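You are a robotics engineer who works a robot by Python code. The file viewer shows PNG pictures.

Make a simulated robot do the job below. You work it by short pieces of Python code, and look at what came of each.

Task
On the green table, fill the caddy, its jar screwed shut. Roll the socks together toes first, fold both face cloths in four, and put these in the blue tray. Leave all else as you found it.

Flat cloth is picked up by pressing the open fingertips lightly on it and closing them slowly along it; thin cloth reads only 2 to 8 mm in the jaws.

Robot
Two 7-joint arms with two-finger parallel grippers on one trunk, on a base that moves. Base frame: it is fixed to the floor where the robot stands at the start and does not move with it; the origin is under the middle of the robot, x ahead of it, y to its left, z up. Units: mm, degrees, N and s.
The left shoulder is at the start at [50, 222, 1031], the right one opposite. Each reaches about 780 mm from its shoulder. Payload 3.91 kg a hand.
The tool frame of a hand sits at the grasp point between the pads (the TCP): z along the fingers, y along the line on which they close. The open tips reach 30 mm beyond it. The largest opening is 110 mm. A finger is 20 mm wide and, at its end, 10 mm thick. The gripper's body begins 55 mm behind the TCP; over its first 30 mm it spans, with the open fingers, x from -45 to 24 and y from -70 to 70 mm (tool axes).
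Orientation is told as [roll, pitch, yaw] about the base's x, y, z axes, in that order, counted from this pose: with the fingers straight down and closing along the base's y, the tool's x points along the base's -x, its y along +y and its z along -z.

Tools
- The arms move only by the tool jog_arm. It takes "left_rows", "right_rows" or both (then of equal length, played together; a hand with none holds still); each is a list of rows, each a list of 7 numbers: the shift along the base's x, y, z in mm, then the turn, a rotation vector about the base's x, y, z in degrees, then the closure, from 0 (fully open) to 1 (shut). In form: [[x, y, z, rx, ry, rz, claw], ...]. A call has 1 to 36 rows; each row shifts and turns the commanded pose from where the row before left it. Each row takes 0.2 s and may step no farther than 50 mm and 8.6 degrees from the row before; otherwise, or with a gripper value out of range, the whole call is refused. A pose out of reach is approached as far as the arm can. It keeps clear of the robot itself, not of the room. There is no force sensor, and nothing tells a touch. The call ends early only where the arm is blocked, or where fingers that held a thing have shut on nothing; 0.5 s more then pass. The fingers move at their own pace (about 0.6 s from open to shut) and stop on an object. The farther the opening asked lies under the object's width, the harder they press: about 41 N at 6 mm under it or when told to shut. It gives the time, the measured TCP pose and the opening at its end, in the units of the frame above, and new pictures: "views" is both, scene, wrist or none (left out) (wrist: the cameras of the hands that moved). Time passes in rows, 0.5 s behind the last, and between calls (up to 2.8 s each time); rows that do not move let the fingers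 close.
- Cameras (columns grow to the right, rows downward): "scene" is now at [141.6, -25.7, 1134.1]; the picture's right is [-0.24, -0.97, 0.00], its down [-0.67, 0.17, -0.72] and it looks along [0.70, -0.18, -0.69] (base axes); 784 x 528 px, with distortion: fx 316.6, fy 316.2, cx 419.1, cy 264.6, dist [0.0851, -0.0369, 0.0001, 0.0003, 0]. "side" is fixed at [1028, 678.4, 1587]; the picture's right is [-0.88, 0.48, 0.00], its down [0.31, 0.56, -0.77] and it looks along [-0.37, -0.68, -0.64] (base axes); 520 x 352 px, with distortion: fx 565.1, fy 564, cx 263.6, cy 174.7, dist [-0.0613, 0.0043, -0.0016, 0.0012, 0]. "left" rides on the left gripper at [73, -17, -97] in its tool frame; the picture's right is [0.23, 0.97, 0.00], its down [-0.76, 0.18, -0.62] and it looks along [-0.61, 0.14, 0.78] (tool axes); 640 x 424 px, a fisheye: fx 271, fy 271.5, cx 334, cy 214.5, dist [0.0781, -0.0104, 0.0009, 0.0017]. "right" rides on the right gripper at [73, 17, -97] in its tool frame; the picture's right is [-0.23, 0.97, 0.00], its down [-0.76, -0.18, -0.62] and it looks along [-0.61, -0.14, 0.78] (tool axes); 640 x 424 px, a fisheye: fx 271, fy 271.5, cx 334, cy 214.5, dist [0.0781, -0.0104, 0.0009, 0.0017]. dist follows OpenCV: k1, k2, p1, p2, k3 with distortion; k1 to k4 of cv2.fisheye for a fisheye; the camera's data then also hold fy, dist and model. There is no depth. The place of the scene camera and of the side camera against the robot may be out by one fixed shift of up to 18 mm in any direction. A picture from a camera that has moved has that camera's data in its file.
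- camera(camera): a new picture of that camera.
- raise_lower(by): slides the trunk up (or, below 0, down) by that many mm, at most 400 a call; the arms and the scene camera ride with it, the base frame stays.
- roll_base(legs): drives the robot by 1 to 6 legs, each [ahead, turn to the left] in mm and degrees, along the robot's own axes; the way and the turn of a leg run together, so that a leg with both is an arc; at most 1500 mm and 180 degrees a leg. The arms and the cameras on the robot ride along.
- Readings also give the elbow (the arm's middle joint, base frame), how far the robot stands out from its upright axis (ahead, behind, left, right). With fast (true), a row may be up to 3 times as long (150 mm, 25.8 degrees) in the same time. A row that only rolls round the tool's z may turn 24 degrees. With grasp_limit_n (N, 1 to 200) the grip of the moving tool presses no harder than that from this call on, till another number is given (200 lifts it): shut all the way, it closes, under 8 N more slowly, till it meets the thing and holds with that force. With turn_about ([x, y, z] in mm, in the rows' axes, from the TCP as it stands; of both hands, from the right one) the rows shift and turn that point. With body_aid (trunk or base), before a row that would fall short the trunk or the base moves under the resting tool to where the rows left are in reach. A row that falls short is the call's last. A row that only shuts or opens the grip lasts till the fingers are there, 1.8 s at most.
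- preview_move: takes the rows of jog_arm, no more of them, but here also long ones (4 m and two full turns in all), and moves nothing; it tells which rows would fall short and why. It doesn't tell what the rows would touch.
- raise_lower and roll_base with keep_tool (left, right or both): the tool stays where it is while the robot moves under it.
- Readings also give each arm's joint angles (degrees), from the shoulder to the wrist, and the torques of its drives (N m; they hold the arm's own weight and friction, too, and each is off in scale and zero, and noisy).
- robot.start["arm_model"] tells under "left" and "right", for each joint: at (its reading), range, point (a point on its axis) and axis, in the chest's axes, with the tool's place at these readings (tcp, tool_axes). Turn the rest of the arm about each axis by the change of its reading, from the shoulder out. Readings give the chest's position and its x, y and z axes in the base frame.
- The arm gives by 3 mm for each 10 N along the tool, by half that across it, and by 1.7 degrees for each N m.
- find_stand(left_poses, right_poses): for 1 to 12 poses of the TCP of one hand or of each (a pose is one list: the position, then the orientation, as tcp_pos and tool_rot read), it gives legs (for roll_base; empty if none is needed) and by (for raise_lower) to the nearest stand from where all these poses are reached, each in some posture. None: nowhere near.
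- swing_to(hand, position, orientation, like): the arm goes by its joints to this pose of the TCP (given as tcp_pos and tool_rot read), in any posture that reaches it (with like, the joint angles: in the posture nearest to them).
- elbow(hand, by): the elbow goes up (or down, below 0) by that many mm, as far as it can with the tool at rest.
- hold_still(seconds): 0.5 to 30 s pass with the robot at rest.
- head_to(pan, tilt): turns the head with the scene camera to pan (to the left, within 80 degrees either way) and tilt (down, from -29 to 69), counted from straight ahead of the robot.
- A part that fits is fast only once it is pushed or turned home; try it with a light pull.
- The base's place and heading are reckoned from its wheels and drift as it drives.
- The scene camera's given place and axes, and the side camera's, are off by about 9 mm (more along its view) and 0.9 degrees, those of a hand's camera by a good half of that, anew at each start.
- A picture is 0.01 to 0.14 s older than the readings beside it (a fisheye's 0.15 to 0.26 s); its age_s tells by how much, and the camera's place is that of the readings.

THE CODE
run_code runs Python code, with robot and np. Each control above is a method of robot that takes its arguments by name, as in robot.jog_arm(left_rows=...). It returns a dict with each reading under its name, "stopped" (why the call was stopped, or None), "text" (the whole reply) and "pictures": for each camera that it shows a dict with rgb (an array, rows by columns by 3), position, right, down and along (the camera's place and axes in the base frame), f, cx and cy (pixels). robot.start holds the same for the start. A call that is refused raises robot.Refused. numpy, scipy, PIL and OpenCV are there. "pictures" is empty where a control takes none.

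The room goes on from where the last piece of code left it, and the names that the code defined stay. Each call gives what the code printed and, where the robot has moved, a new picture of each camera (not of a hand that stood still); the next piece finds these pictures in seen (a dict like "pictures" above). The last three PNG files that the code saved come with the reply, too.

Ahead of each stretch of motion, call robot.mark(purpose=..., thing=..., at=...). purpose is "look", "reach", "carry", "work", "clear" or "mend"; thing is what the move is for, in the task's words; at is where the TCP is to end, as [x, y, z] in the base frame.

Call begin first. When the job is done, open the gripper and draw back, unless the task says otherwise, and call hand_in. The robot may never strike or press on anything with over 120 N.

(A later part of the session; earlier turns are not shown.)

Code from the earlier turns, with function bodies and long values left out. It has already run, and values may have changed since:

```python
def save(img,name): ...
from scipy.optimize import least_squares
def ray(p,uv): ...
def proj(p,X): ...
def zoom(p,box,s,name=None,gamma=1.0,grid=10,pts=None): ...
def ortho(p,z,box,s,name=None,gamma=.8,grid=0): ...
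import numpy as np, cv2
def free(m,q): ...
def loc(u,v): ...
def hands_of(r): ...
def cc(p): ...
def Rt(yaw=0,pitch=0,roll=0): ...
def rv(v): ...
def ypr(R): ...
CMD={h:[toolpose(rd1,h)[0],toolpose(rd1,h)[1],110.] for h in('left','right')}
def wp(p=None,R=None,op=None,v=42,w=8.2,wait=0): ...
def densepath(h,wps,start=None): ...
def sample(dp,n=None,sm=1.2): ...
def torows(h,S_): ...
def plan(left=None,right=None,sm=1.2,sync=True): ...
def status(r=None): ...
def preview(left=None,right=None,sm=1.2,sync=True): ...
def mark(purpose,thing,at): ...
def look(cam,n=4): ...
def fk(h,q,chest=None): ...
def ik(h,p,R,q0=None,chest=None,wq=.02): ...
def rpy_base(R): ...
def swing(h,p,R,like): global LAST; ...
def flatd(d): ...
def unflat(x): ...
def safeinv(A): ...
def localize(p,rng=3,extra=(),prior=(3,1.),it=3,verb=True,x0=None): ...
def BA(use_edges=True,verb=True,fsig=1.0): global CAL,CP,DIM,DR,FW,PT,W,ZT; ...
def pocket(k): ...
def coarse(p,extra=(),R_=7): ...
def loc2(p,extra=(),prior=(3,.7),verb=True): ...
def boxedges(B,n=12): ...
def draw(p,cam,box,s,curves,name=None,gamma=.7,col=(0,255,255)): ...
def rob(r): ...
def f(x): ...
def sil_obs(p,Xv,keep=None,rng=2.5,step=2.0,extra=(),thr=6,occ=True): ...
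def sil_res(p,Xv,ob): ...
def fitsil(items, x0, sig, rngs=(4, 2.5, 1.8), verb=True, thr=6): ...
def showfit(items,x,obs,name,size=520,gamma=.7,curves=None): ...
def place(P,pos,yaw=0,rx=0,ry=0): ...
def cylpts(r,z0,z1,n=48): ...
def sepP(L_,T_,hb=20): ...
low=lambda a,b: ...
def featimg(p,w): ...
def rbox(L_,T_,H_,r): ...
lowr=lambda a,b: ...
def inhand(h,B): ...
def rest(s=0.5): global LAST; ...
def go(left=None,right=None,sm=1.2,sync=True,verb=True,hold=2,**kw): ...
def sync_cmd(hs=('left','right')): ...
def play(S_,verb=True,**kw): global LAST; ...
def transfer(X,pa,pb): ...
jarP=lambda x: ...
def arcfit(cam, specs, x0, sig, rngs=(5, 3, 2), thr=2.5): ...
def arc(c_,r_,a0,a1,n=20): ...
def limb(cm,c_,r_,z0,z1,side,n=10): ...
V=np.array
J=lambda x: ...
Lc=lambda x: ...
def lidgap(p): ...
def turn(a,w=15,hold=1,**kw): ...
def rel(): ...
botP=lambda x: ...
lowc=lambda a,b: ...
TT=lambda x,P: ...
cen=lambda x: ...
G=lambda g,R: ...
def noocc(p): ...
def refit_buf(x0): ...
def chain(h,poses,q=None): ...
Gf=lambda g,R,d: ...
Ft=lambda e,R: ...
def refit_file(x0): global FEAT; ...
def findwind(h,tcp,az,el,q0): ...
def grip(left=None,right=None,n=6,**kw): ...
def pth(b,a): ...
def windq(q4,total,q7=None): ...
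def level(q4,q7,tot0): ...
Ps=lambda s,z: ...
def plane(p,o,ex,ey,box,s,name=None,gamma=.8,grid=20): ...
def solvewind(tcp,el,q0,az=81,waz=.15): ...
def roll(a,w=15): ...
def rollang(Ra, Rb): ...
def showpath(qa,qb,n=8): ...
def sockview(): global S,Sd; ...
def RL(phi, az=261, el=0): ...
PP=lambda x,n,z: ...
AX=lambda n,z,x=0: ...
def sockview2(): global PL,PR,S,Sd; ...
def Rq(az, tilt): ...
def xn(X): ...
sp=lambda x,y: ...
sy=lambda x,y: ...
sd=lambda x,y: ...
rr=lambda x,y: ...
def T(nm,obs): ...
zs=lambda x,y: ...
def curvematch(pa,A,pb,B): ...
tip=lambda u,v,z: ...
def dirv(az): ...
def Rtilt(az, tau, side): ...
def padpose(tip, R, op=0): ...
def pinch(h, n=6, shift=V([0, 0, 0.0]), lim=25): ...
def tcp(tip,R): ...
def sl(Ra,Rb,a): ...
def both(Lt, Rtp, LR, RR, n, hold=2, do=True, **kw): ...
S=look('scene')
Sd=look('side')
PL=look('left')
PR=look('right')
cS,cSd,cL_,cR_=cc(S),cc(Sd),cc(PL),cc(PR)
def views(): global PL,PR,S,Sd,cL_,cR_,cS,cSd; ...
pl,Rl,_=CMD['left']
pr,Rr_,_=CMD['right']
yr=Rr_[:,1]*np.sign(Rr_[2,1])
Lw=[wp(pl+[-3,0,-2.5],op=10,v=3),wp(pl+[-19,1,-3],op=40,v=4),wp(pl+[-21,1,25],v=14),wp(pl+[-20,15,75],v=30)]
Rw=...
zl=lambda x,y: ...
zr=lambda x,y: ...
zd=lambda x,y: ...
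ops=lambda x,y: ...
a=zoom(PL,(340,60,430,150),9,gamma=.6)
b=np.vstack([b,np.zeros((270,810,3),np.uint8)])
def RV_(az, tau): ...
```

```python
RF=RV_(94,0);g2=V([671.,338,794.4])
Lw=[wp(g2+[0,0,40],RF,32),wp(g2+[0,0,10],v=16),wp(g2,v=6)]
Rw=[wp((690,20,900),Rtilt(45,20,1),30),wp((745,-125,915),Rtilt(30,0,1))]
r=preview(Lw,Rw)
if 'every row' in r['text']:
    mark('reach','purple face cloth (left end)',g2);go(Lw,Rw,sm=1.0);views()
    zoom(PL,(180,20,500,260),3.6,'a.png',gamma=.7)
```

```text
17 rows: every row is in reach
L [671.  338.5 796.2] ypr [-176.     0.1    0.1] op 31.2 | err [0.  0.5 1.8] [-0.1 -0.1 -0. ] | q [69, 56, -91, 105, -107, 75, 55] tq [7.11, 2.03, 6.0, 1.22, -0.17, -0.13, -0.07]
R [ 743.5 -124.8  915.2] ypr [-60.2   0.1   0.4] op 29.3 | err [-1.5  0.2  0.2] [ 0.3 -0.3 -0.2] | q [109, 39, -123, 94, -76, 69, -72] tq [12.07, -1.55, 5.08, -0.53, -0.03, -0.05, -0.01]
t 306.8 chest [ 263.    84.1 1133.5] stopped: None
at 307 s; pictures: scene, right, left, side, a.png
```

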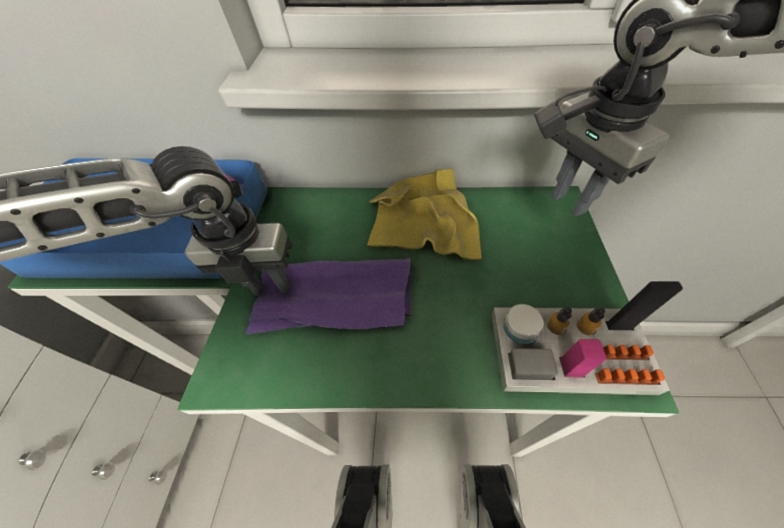

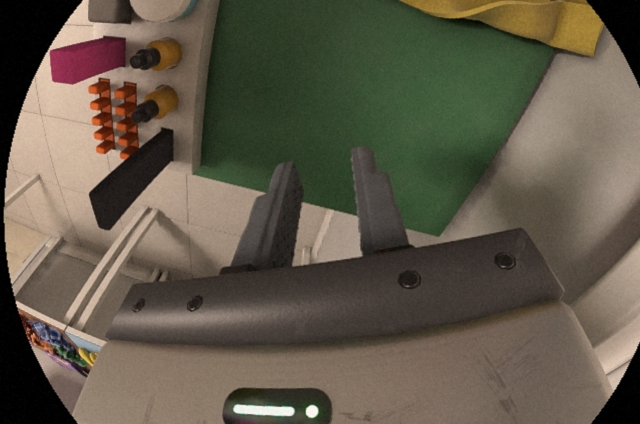

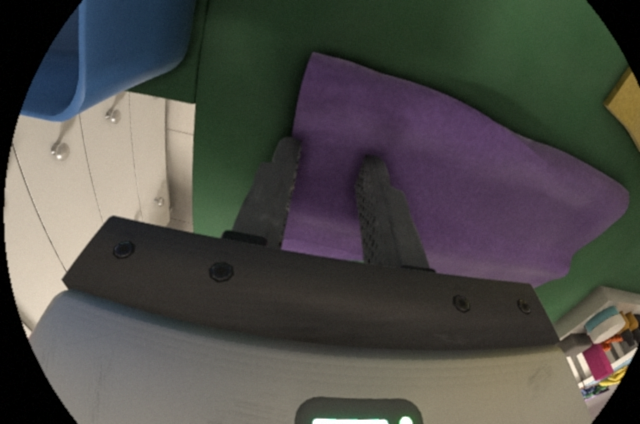

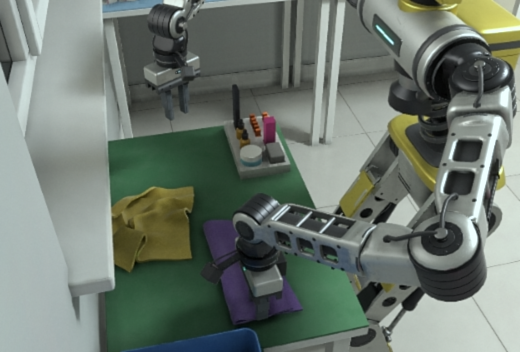

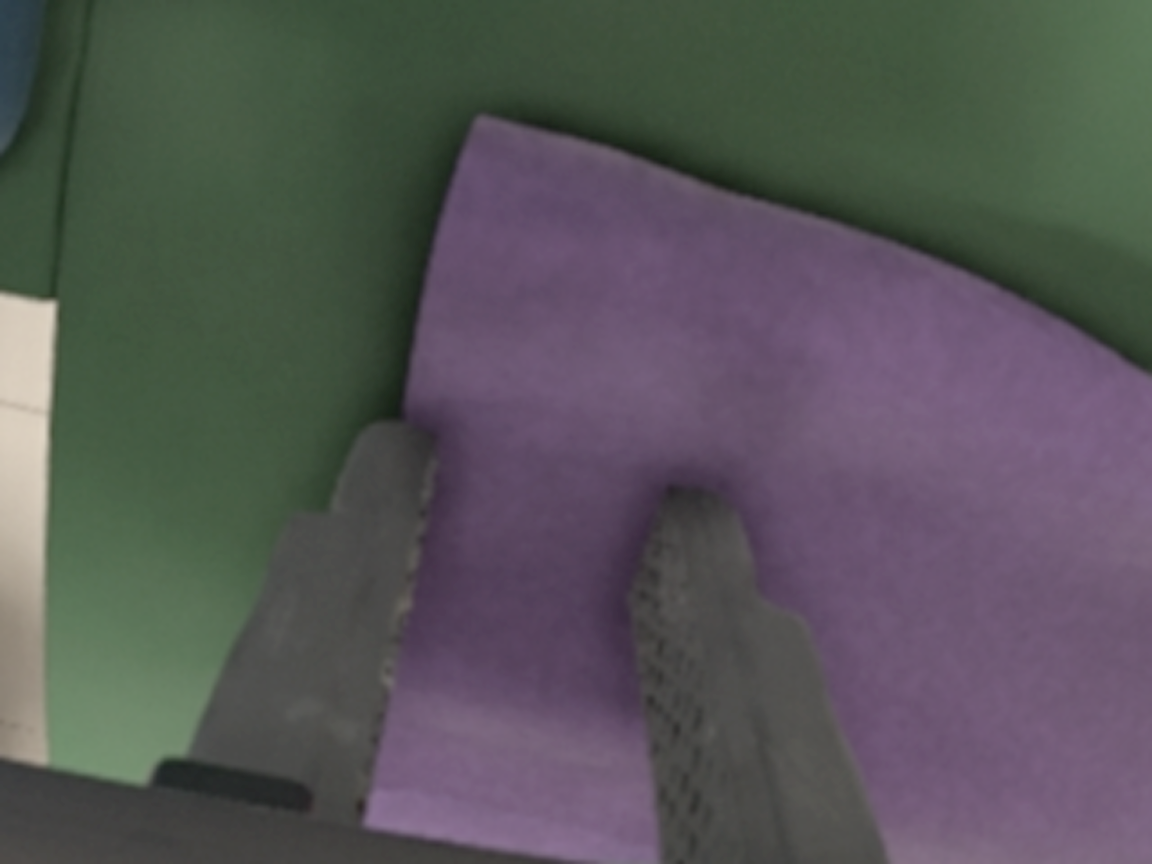

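```python
mark('work','purple face cloth (pinch its left end)',g2)
go(left=[wp(op=0)],sm=.01,hold=0,grasp_limit_n=25)
views();zoom(PL,(180,20,500,260),3.6,'a.png',gamma=.7);zoom(Sd,(215,265,315,340),9,'b.png',gamma=.6);
```

```text
L [671.5 338.  796.9] ypr [-175.9    0.2    0. ] op 7.2 | err [ 0.5 -0.   2.5] [ 0.  -0.2  0.1] | q [71, 56, -94, 105, -106, 74, 56] tq [7.12, 1.83, 5.01, 0.38, -0.49, 0.12, 0.01]
R [ 743.5 -124.6  915.5] ypr [-60.1  -0.    0.5] op 29.3 | err [-1.5  0.4  0.5] [ 0.2 -0.4 -0.1] | q [109, 39, -123, 94, -76, 69, -72] tq [11.78, -0.55, 5.21, -0.73, 0.04, 0.02, -0.07]
t 308.2 chest [ 262.9   83.8 1132.7] stopped: None
at 308 s; pictures: scene, left, side, a.png, b.png
```

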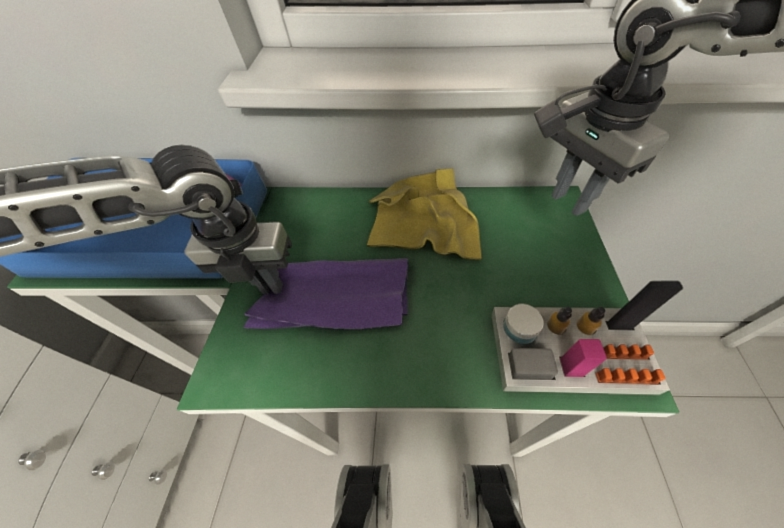

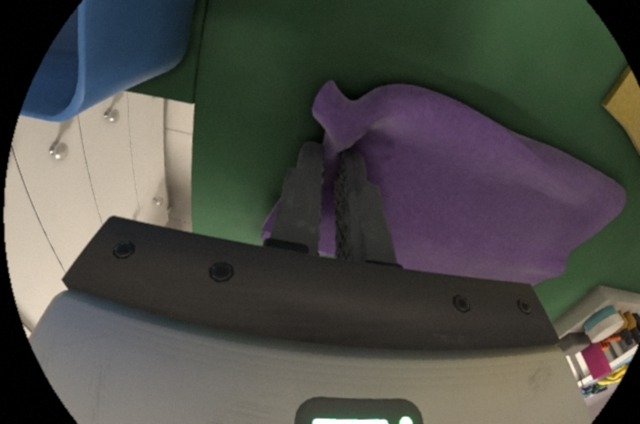

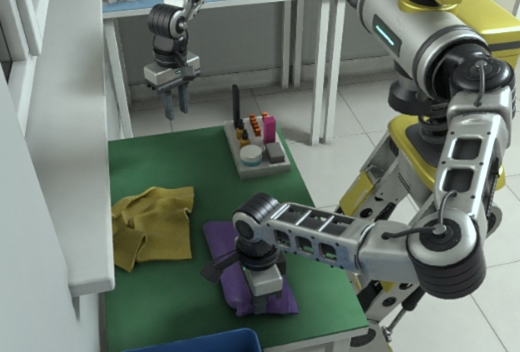

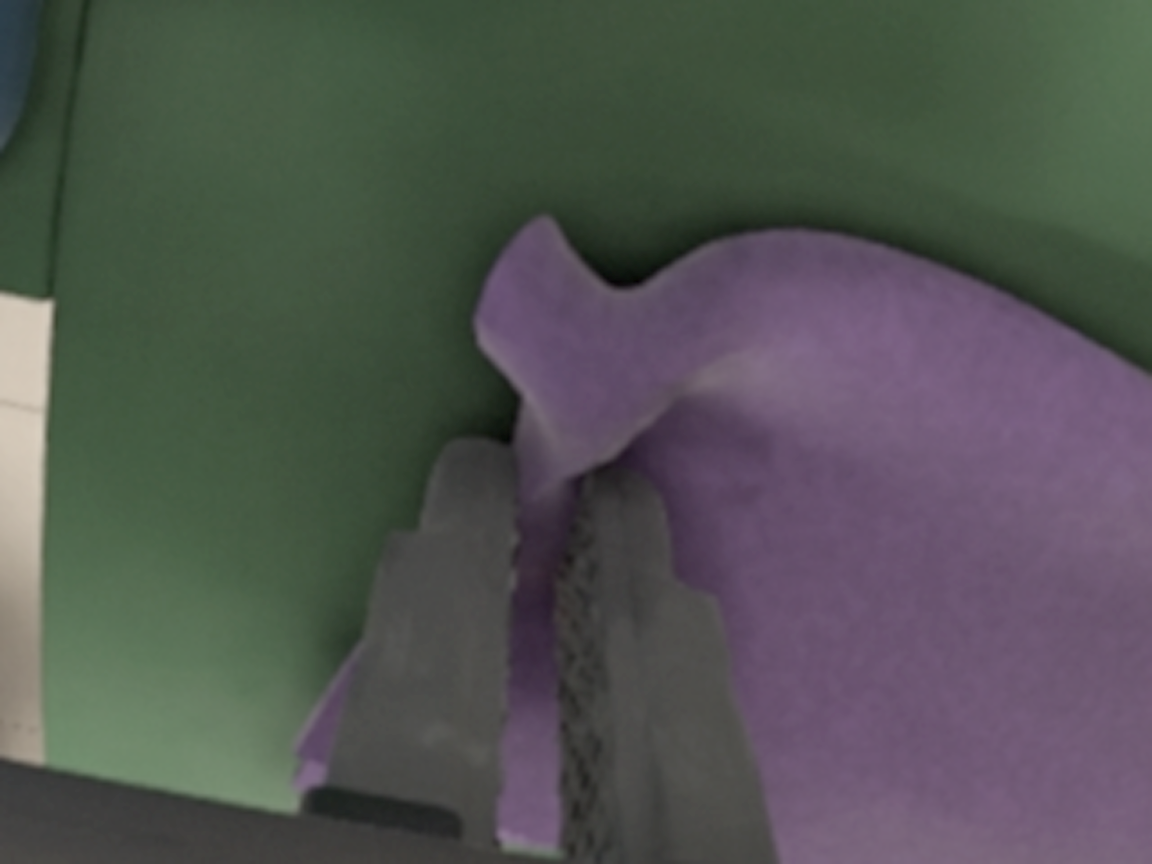

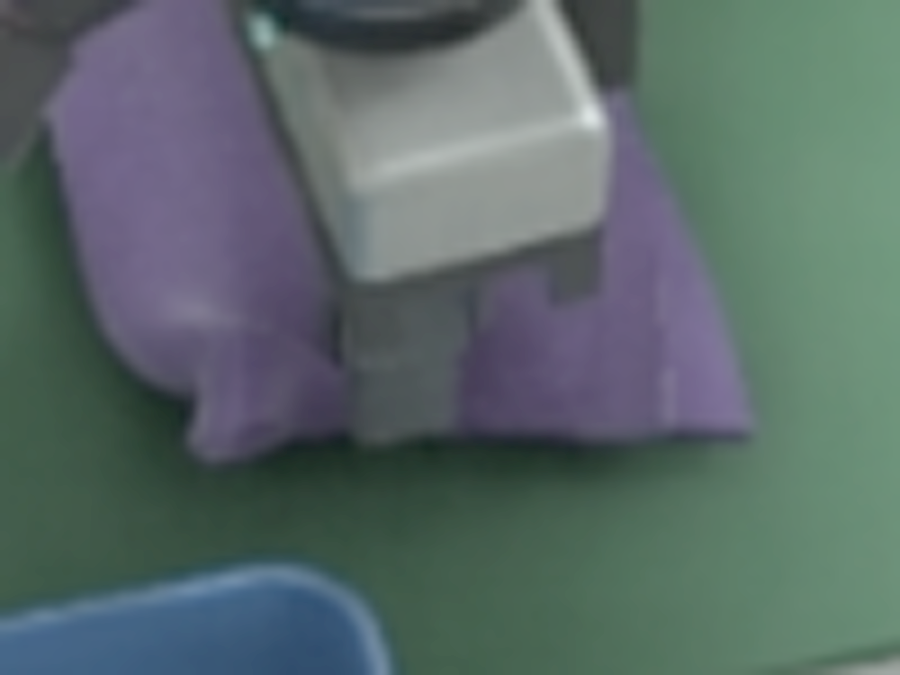

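```python
Lt=[(672,333,795),(674,300,835),(677,245,848),(680,190,826)]
mark('work','purple face cloth (second fold)',tcp((681,158,780),RV_(89,28)))
both(Lt,None,[RV_(94,2),RV_(93,10),RV_(91,20),RV_(89,28)],None,14)
views();zoom(PL,(120,0,560,300),2.6,'a.png',gamma=.7);zoom(Sd,(180,185,320,320),7,'b.png',gamma=.6);save(ortho(cS,767,(560,800,60,320),3.5,grid=20,gamma=.7),'c.png')
```

```text
[(20, np.float64(3.4))] every row is in reach
L [679.2 176.9 851.2] ypr [179.    0.1 -27.7] op 4.6 | err [-0.6  0.9 -1.3] [-0.3 -0.1 -0. ] | q [85, 13, -105, 91, -101, 101, 78] tq [11.11, 0.41, 7.68, 0.79, -0.14, 0.49, -0.08]
R [ 744.  -124.2  915.4] ypr [-60.1   0.    0.4] op 29.3 | err [-1.   0.8  0.4] [ 0.2 -0.3 -0.1] | q [109, 39, -123, 94, -76, 69, -72] tq [11.58, -0.71, 5.2, -0.86, 0.05, 0.02, -0.07]
t 311.5 chest [ 263.5   84.3 1131.8] stopped: None
at 312 s; pictures: scene, left, side, a.png, b.png, c.png
```

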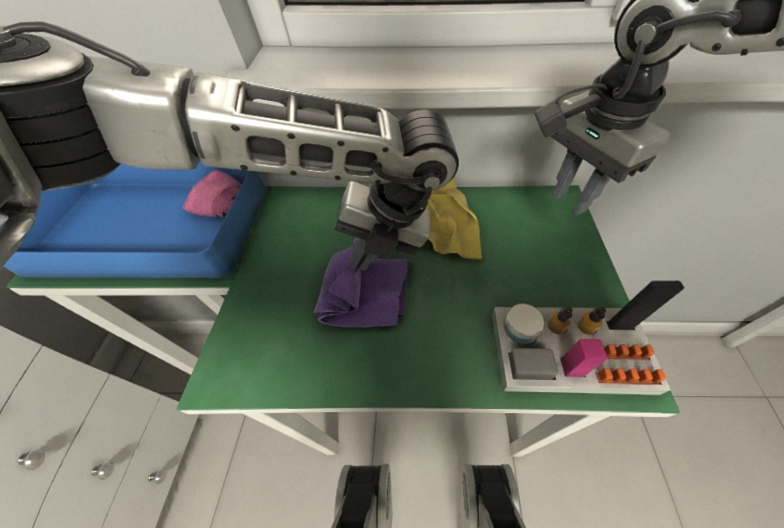

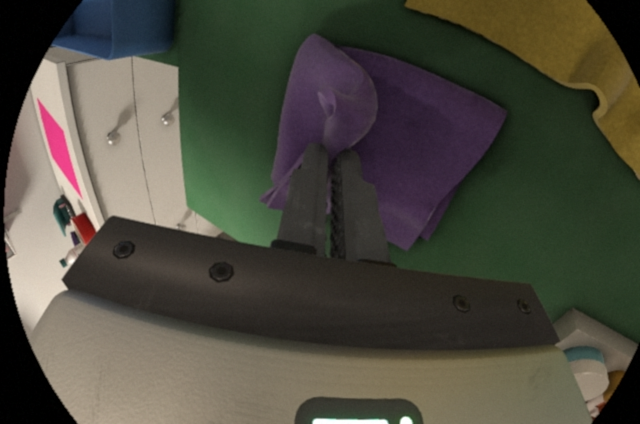

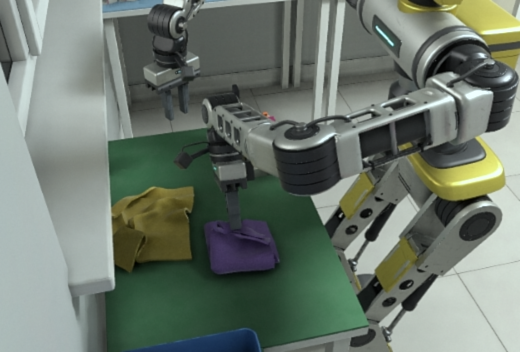

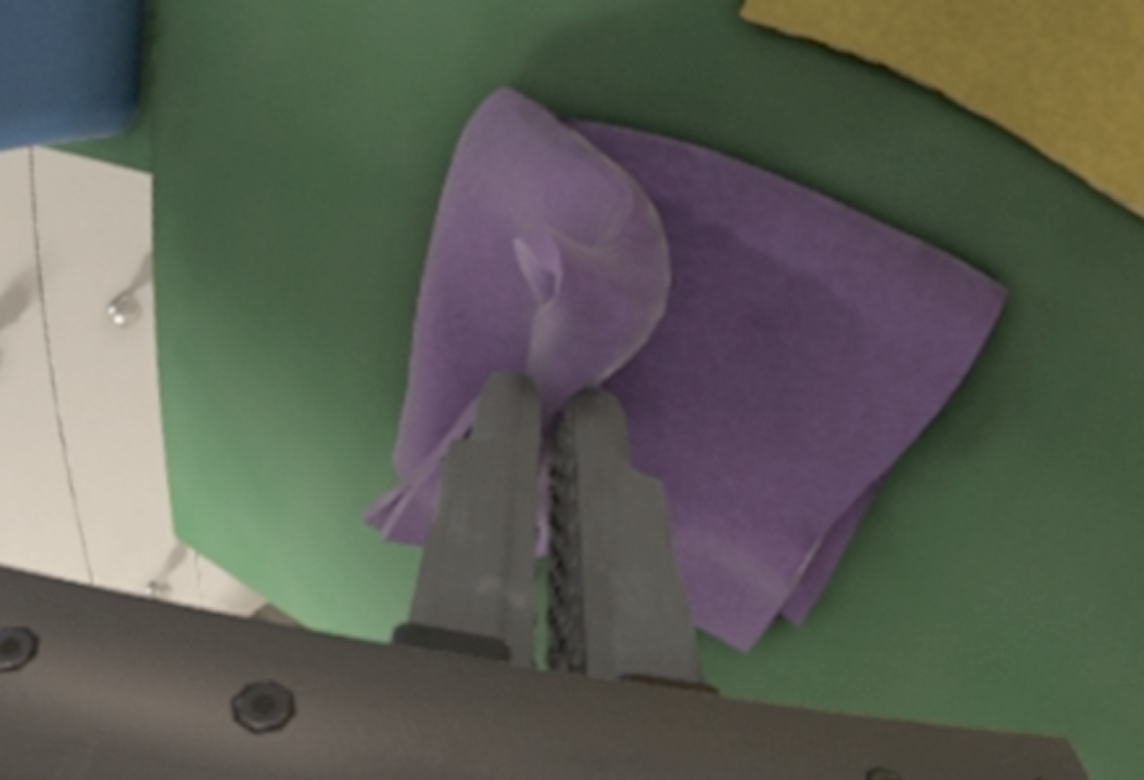

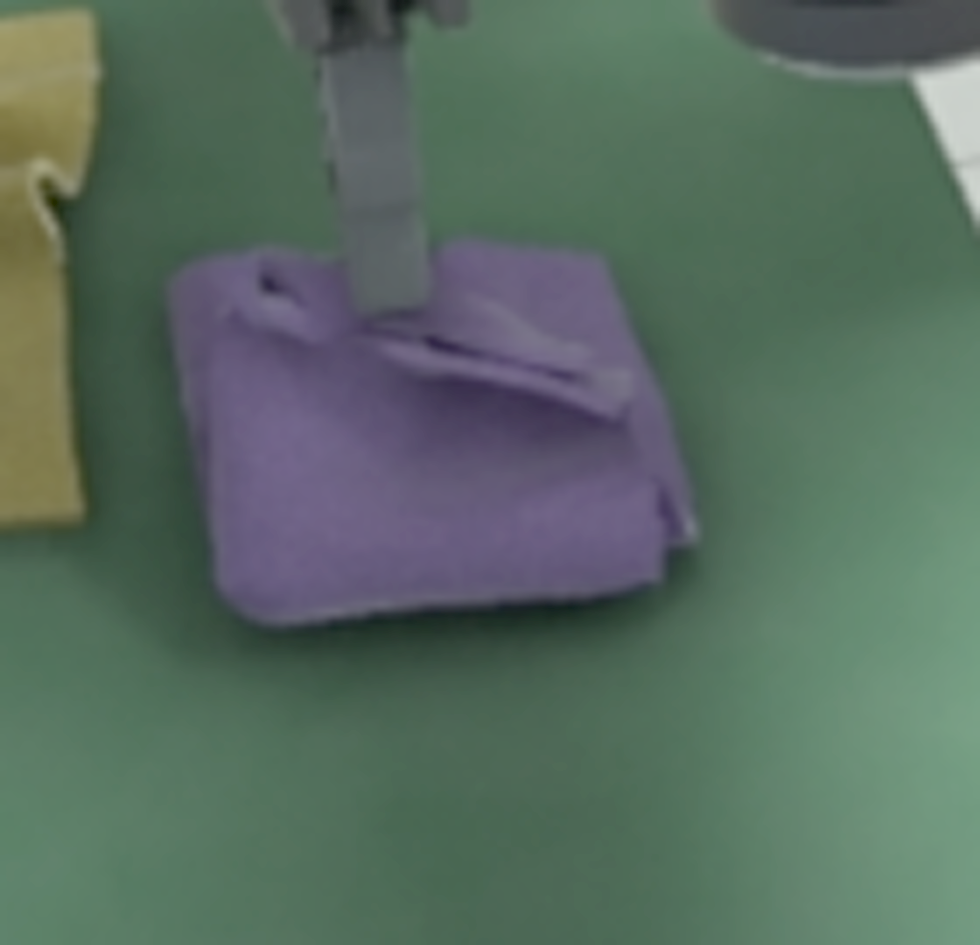

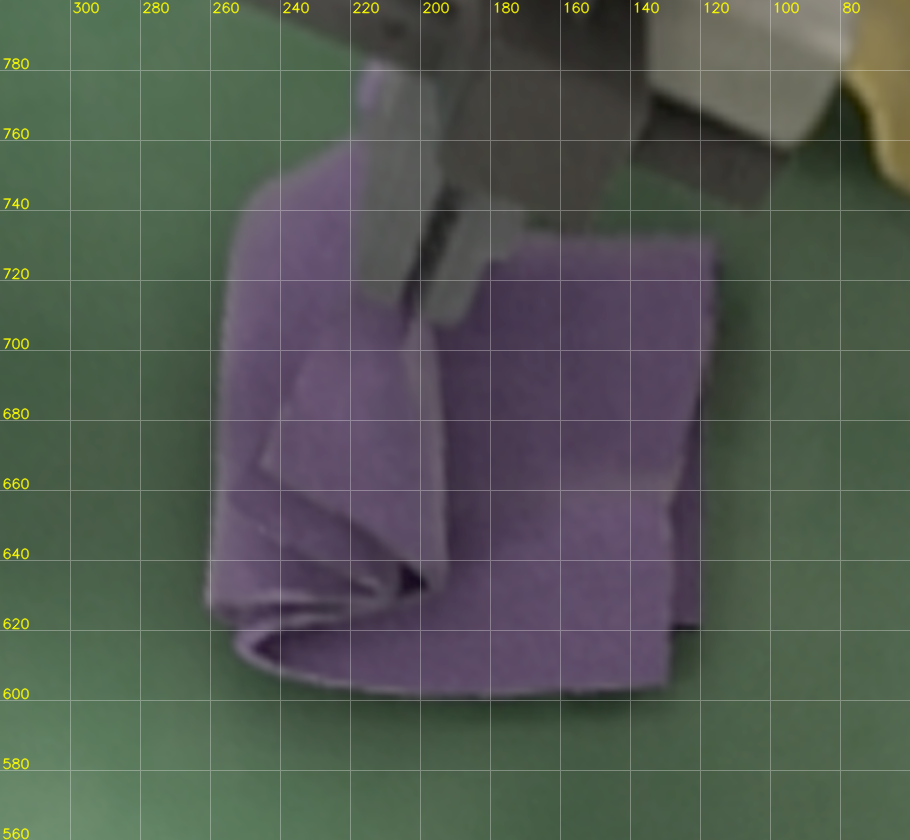

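```python
R2=RV_(89,38)
both([(680,168,808),(680,160,788)],None,[RV_(89,35),R2],None,6,hold=0)
pl=CMD['left'][0].copy();yl=R2[:,1]*np.sign(R2[2,1])
mark('clear','purple face cloth',pl+[0,-30,70])
go(left=[wp(pl+8*yl,op=22,v=4),wp(pl+14*yl-14*R2[:,2]+[0,-6,0],op=36,v=7),wp(pl+[0,-34,50],op=40,v=18),wp(pl+[0,-10,95],RV_(89,20),v=25)],sm=.7)
views();zoom(PL,(120,0,560,300),2.6,'a.png',gamma=.7);zoom(Sd,(180,185,320,320),7,'b.png',gamma=.6);save(ortho(cS,770,(560,800,60,320),3.5,grid=20,gamma=.7),'c.png')
```

```text
[(11, np.float64(2.4))] every row is in reach
L [679.7 142.3 810.2] ypr [179.   0. -38.] op 4.6 | err [-0.   0.7 -1.4] [-0.  0.  0.] | q [82, -2, -114, 74, -100, 102, 78] tq [11.37, -0.34, 6.32, 0.34, -0.17, 0.67, -0.06]
R [ 743.9 -124.3  915.3] ypr [-60.1   0.    0.4] op 29.3 | err [-1.1  0.7  0.3] [ 0.2 -0.3 -0.1] | q [109, 39, -123, 94, -76, 69, -72] tq [11.74, -0.84, 5.17, -0.81, 0.06, 0.01, -0.08]
t 313.3 chest [ 263.5   84.1 1132.2] stopped: None
L [679.  132.4 905.6] ypr [178.7   0.3 -20. ] op 40.3 | err [-0.6  0.8 -1. ] [-0.  -0.3 -0.3] | q [95, 10, -105, 91, -89, 95, 79] tq [11.54, 0.51, 7.54, -1.05, -0.04, 0.52, -0.03]
R [ 743.9 -124.3  915.2] ypr [-60.1   0.    0.4] op 29.3 | err [-1.1  0.7  0.2] [ 0.2 -0.3 -0.1] | q [110, 39, -124, 94, -75, 68, -72] tq [12.02, -1.26, 5.07, -0.83, 0.05, 0.01, -0.06]
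t 316.0 chest [ 263.5   84.3 1133. ] stopped: None
at 316 s; pictures: scene, left, side, a.png, b.png, c.png
```

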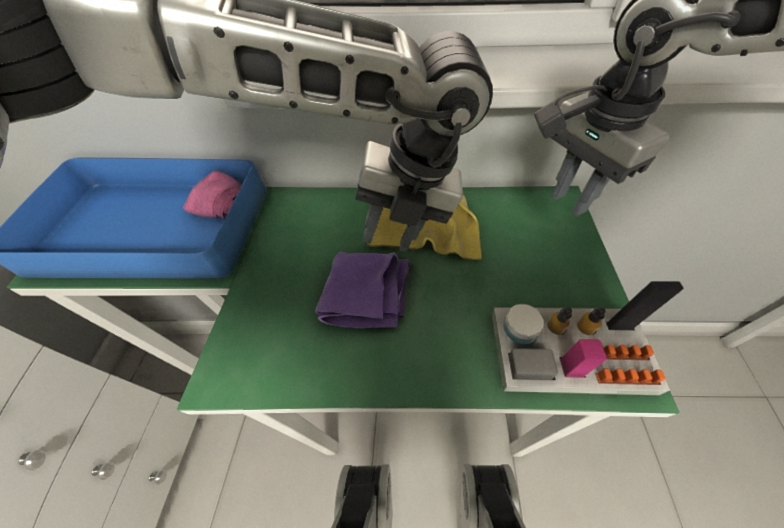

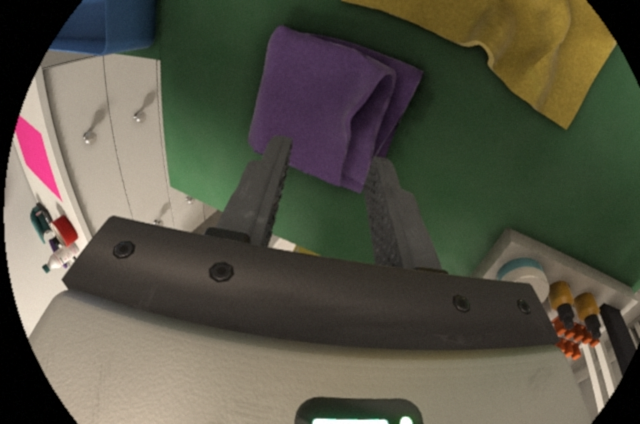

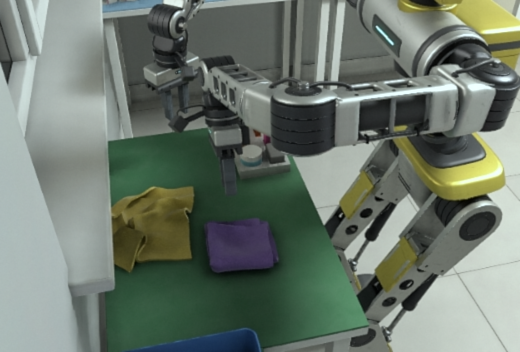

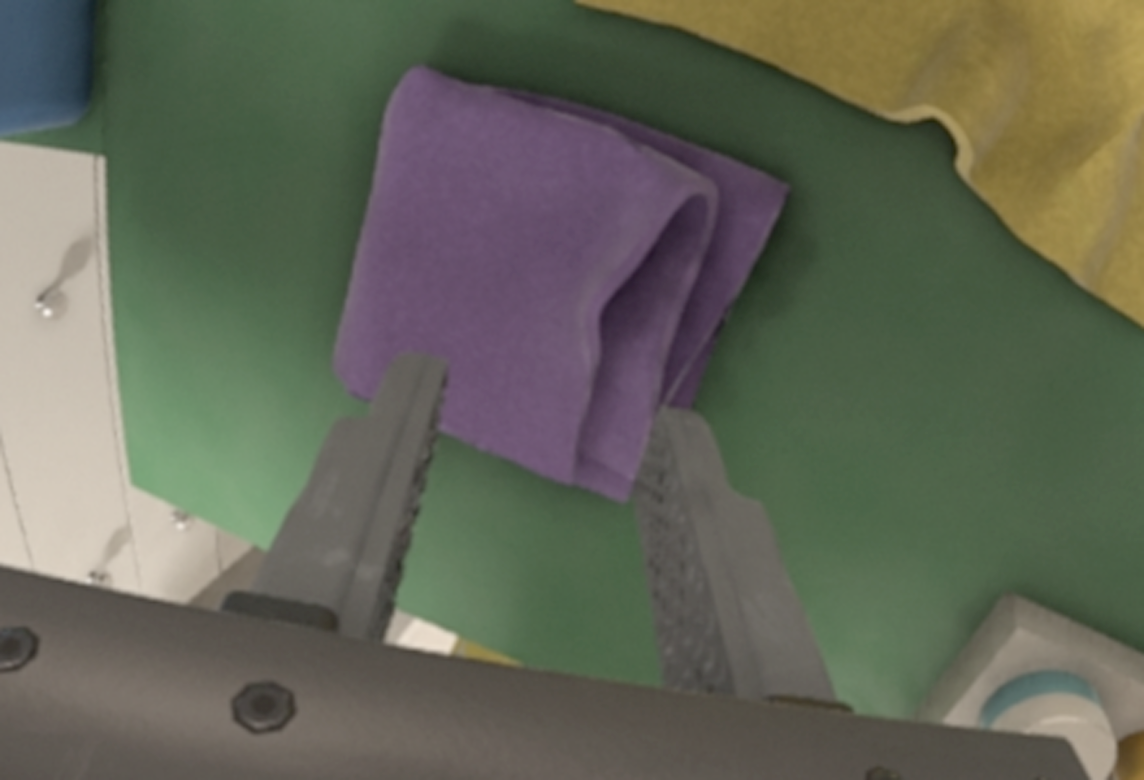

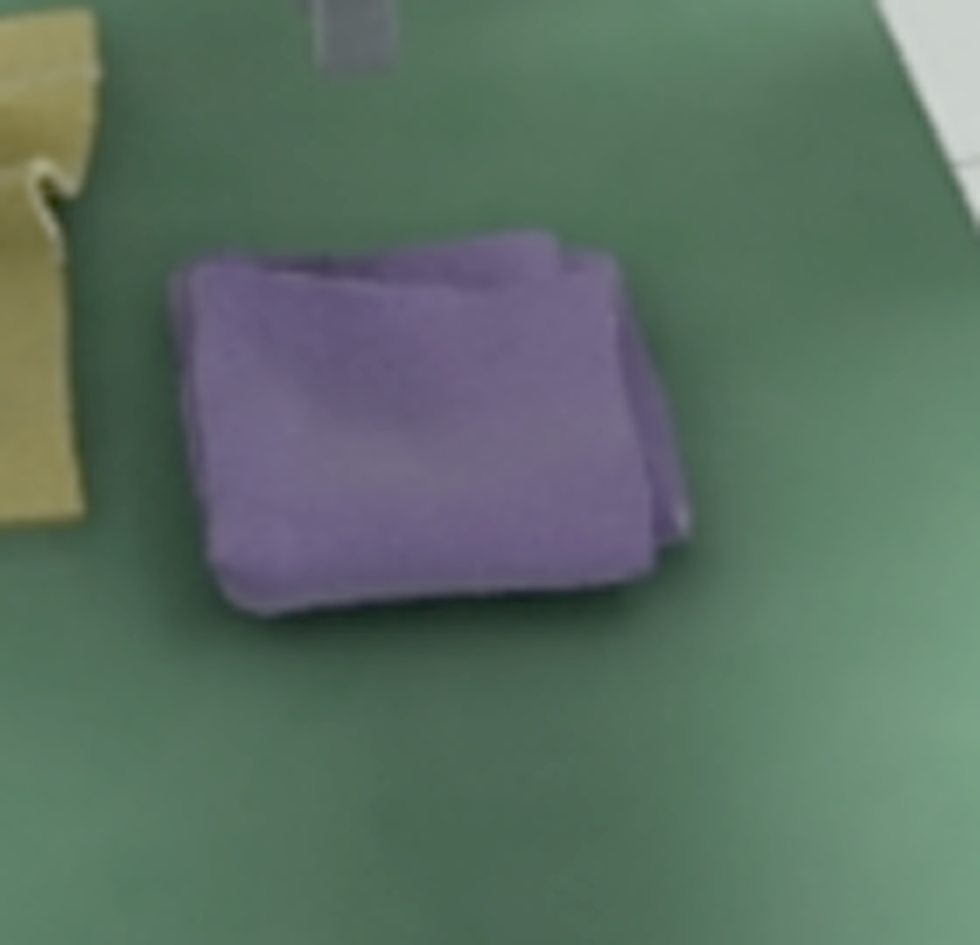

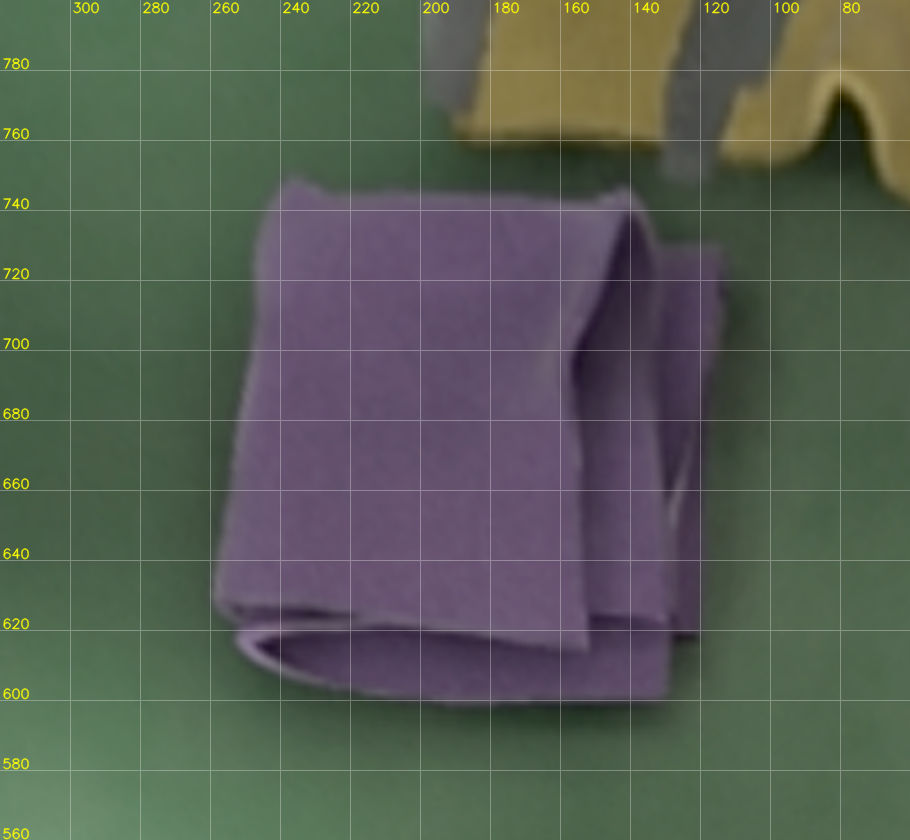

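```python
zl=lambda x,y:(120+(x+.5)/2.6-.5,(y+.5)/2.6-.5);zd=lambda x,y:(180+(x+.5)/7-.5,185+(y+.5)/7-.5)
ops=lambda x,y: proj(cS,V([800-y/3.5,320-x/3.5,770]))[0]
obs=[(cS,ops(256,260)),(cS,ops(240,420)),(cS,ops(220,560)),(cL_,zl(381,150)),(cL_,zl(360,250)),(cL_,zl(338,340)),(cSd,zd(320,608)),(cSd,zd(450,594)),(cSd,zd(600,583))]
def spinefit(obs,x0):
    def f(x):
        c=V([670,x[0],760+x[2]]);d=dirv(x[1]);out=[]
        for p,uv in obs:
            r_=ray(p,uv)[0];n=np.cross(r_,d);n/=np.linalg.norm(n);out.append(abs((c-p['position'])@n)-x[2])
        return out
    s=least_squares(f,x0);print('centre v, azimuth, radius',s.x.round(1),'apex v',(s.x[0]+s.x[2]).round(1),np.round(s.fun,1));return s.x
spinefit(obs,[235,-5,12])
for nm,a_,b_ in[('top near corner',zl(572,484),ops(587,650)),('2nd',zl(640,492),ops(668,622)),('far loop',zl(705,185),ops(628,190)),('spine far end',zl(415,68),ops(292,180))]: T(nm,[(cL_,a_),(cS,b_)])
def RQ(az,tau): return Rtilt(az,tau,+1)
print(ypr(RQ(-95,0)),ypr(RQ(0,0)))
def lean(R,az,t): return rv(np.cross([0,0,-1.],dirv(az))*t)@R
chain('left',[(tcp((670,240,768),RQ(-95,11)),RQ(-95,11)),(tcp((700,400,940),RQ(-50,10)),RQ(-50,10)),(tcp((880,655,900),lean(RQ(0,32),90,18)),lean(RQ(0,32),90,18)),(tcp((790,655,780),lean(RQ(0,17),90,8)),lean(RQ(0,17),90,8)),(tcp((760,655,775),lean(RQ(0,12),90,5)),lean(RQ(0,12),90,5))])
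```

```text
centre v, azimuth, radius [232.1  -7.2  16.7] apex v 248.8 [ 0.5 -0.6 -0.  -0.  -0.6  0.8  0.3 -0.4  0.1]
top near corner [609.1 151.5 780.6] [[0.7, 0.3], [-0.4, -0.0]]
2nd [616.5 127.9 781.3] [[-0.2, -0.0], [0.2, 0.0]]
far loop [722.9 136.5 798.8] [[-1.3, -0.4], [0.6, 0.0]]
spine far end [735.1 231.6 787.4] [[0.8, 0.3], [-0.4, -0.2]]
[175.   0.   0.] [-90.   0.   0.]
[670. 246. 797.] [  80.   46. -107.  104.  -96.   60.   54.] 0.0 elbow [ 529.  508. 1091.] wrist [674. 282. 984.]
[697. 404. 970.] [ 99.  70. -96. 106. -84.  82.  75.] 0.0 elbow [ 430.  581. 1149.] wrist [ 675.  429. 1157.]
[864. 647. 924.] [  88.   59. -100.   54. -101.   47.   88.] 0.0 elbow [ 482.  552. 1124.] wrist [ 763.  597. 1077.]
[781. 651. 808.] [  76.   62. -100.   53.  -88.   50.   82.] 0.0 elbow [ 464.  560. 1092.] wrist [726. 626. 988.]
[754. 652. 804.] [  76.   64. -100.   55.  -85.   56.   80.] 0.0 elbow [ 454.  566. 1094.] wrist [714. 636. 989.]
at 316 s; pictures: none, as the robot has not moved
```

```python
print('top edge');curvematch(cL_,[zl(*p) for p in[(578,450),(592,380),(594,320),(618,275),(660,225)]],cS,[ops(*p) for p in[(587,650),(581,480),(571,362),(590,312),(610,262),(626,210)]])
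print('second edge');curvematch(cL_,[zl(*p) for p in[(650,440),(666,370),(690,280),(708,220)]],cS,[ops(*p) for p in[(668,620),(661,450),(654,300),(646,215)]])
zoom(PL,(290,30,440,210),6,'a.png',gamma=.55);zoom(S,(345,240,420,335),10,'b.png',gamma=.55);
```

```text
top edge
[634. 149. 801.] 0.0
[659. 151. 801.] 0.0
[677. 154. 800.] 3.1
[688. 155. 783.] 0.1
[684. 169. 649.] 0.0
second edge
[649. 128. 806.] 0.0
[677. 128. 821.] 0.0
[699. 131. 810.] 0.0
[713. 132. 794.] 0.0
at 316 s; pictures: a.png, b.png
```

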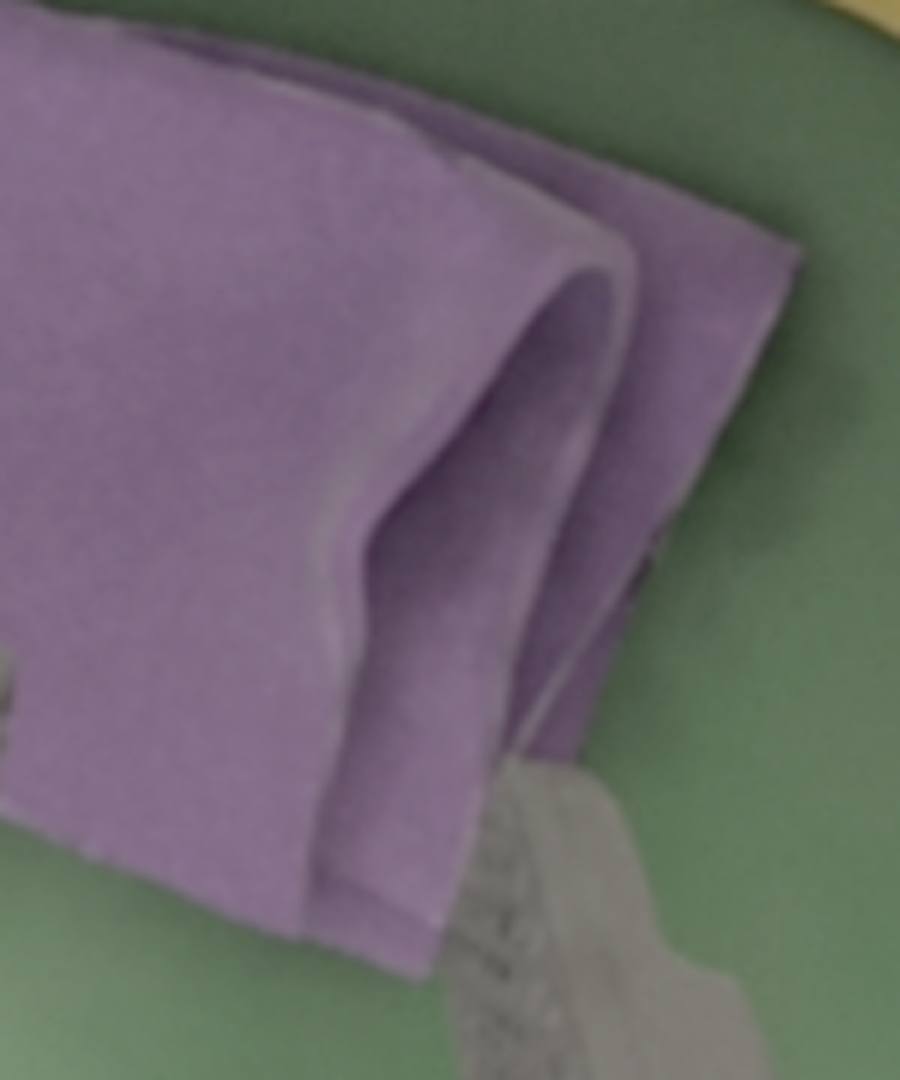

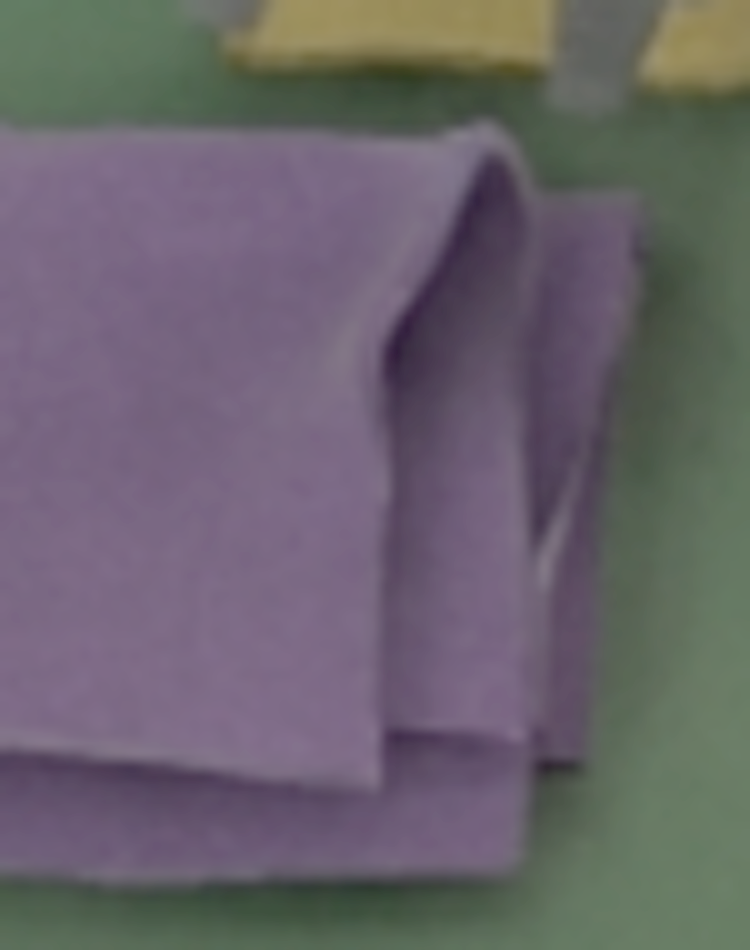

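```python
zl6=lambda x,y:(290+(x+.5)/6-.5,30+(y+.5)/6-.5);zs10=lambda x,y:(345+(x+.5)/10-.5,240+(y+.5)/10-.5)
K=T('kink',[(cL_,zl6(368,545)),(cS,zs10(382,352))]);print((proj(cSd,K)[0]-[180,185])*7)
sc=[zd(*p) for p in[(200,258),(260,268),(330,280),(400,286),(480,287),(560,280),(610,262)]]
curvematch(cL_,[zl6(*p) for p in[(320,850),(350,700),(368,545),(450,430),(540,310)]],cSd,sc)
print('2nd');curvematch(cL_,[zl6(*p) for p in[(450,900),(490,760),(530,600)]],cSd,[zd(*p) for p in[(300,262),(380,252),(460,238),(545,230)]])
zoom(Sd,(195,205,290,260),12,'a.png',gamma=.5);
```

```text
kink [678.1 153.7 796.7] [[0.6, 0.2], [-0.3, -0.0]]
[366.35 280.4 ]
[627. 152. 784.] 0.1
[653. 153. 789.] 0.2
[678. 154. 797.] 0.4
[696. 148. 799.] 0.4
[714. 141. 800.] 0.0
2nd
[626. 131. 784.] 0.2
[651. 132. 787.] 0.0
[676. 133. 788.] 0.6
at 316 s; pictures: a.png
```

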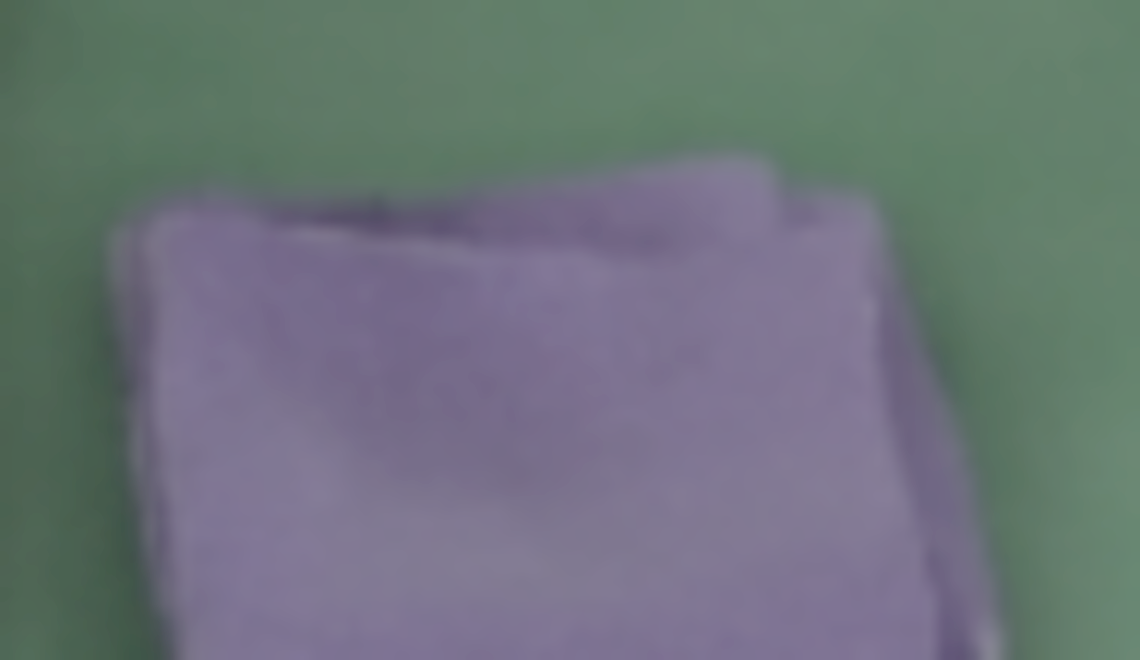

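```python
RS_=Rtilt(90,45,+1);ys=RS_[:,1]*np.sign(RS_[2,1]);opS=26
lowtip=lambda u,v,z: V([u,v,z])+ys*opS/2-30*RS_[:,2]
RSP=RQ(-97,11)
Rw=[wp((700,10,880),Rtilt(70,32,1),opS),wp(lowtip(676,143,803),RS_,v=30),wp(lowtip(676,148,783),v=9),wp(lowtip(676,163,782.5),v=7)]
Lw=[wp((674,225,895),RQ(-96,6),38,v=30),wp(tcp((670,239,835),RSP),RSP,v=15)]
r=preview(Lw,Rw,sync=False)
if 'every row' in r['text']:
    mark('reach','purple face cloth (top edge)',Rw[-1]['p']);go(Lw,Rw,sm=1.0,sync=False);views()
    zoom(PR,(180,40,500,280),3.6,'a.png',gamma=.55);zoom(PL,(140,20,560,280),2.8,'b.png',gamma=.6)
```

```text
17 rows: every row is in reach
L [670.8 245.2 863.3] ypr [172.9   0.   11. ] op 37.2 | err [ 0.1  0.5 -1.1] [ 0.  -0.  -0.1] | q [85, 49, -100, 109, -91, 69, 52] tq [9.55, 0.77, 8.16, 0.86, 0.1, -0.04, -0.05]
R [675.3 151.7 813.6] ypr [-0.5  0.3 45.2] op 26.2 | err [-0.7  0.7  0.7] [ 0.2  0.3 -0.5] | q [78, 22, -109, 93, -79, 25, -123] tq [11.16, -0.05, 5.79, 1.78, 0.21, -0.53, -0.05]
t 319.8 chest [ 263.5   84.2 1132.1] stopped: None
at 320 s; pictures: scene, right, left, side, a.png, b.png
```

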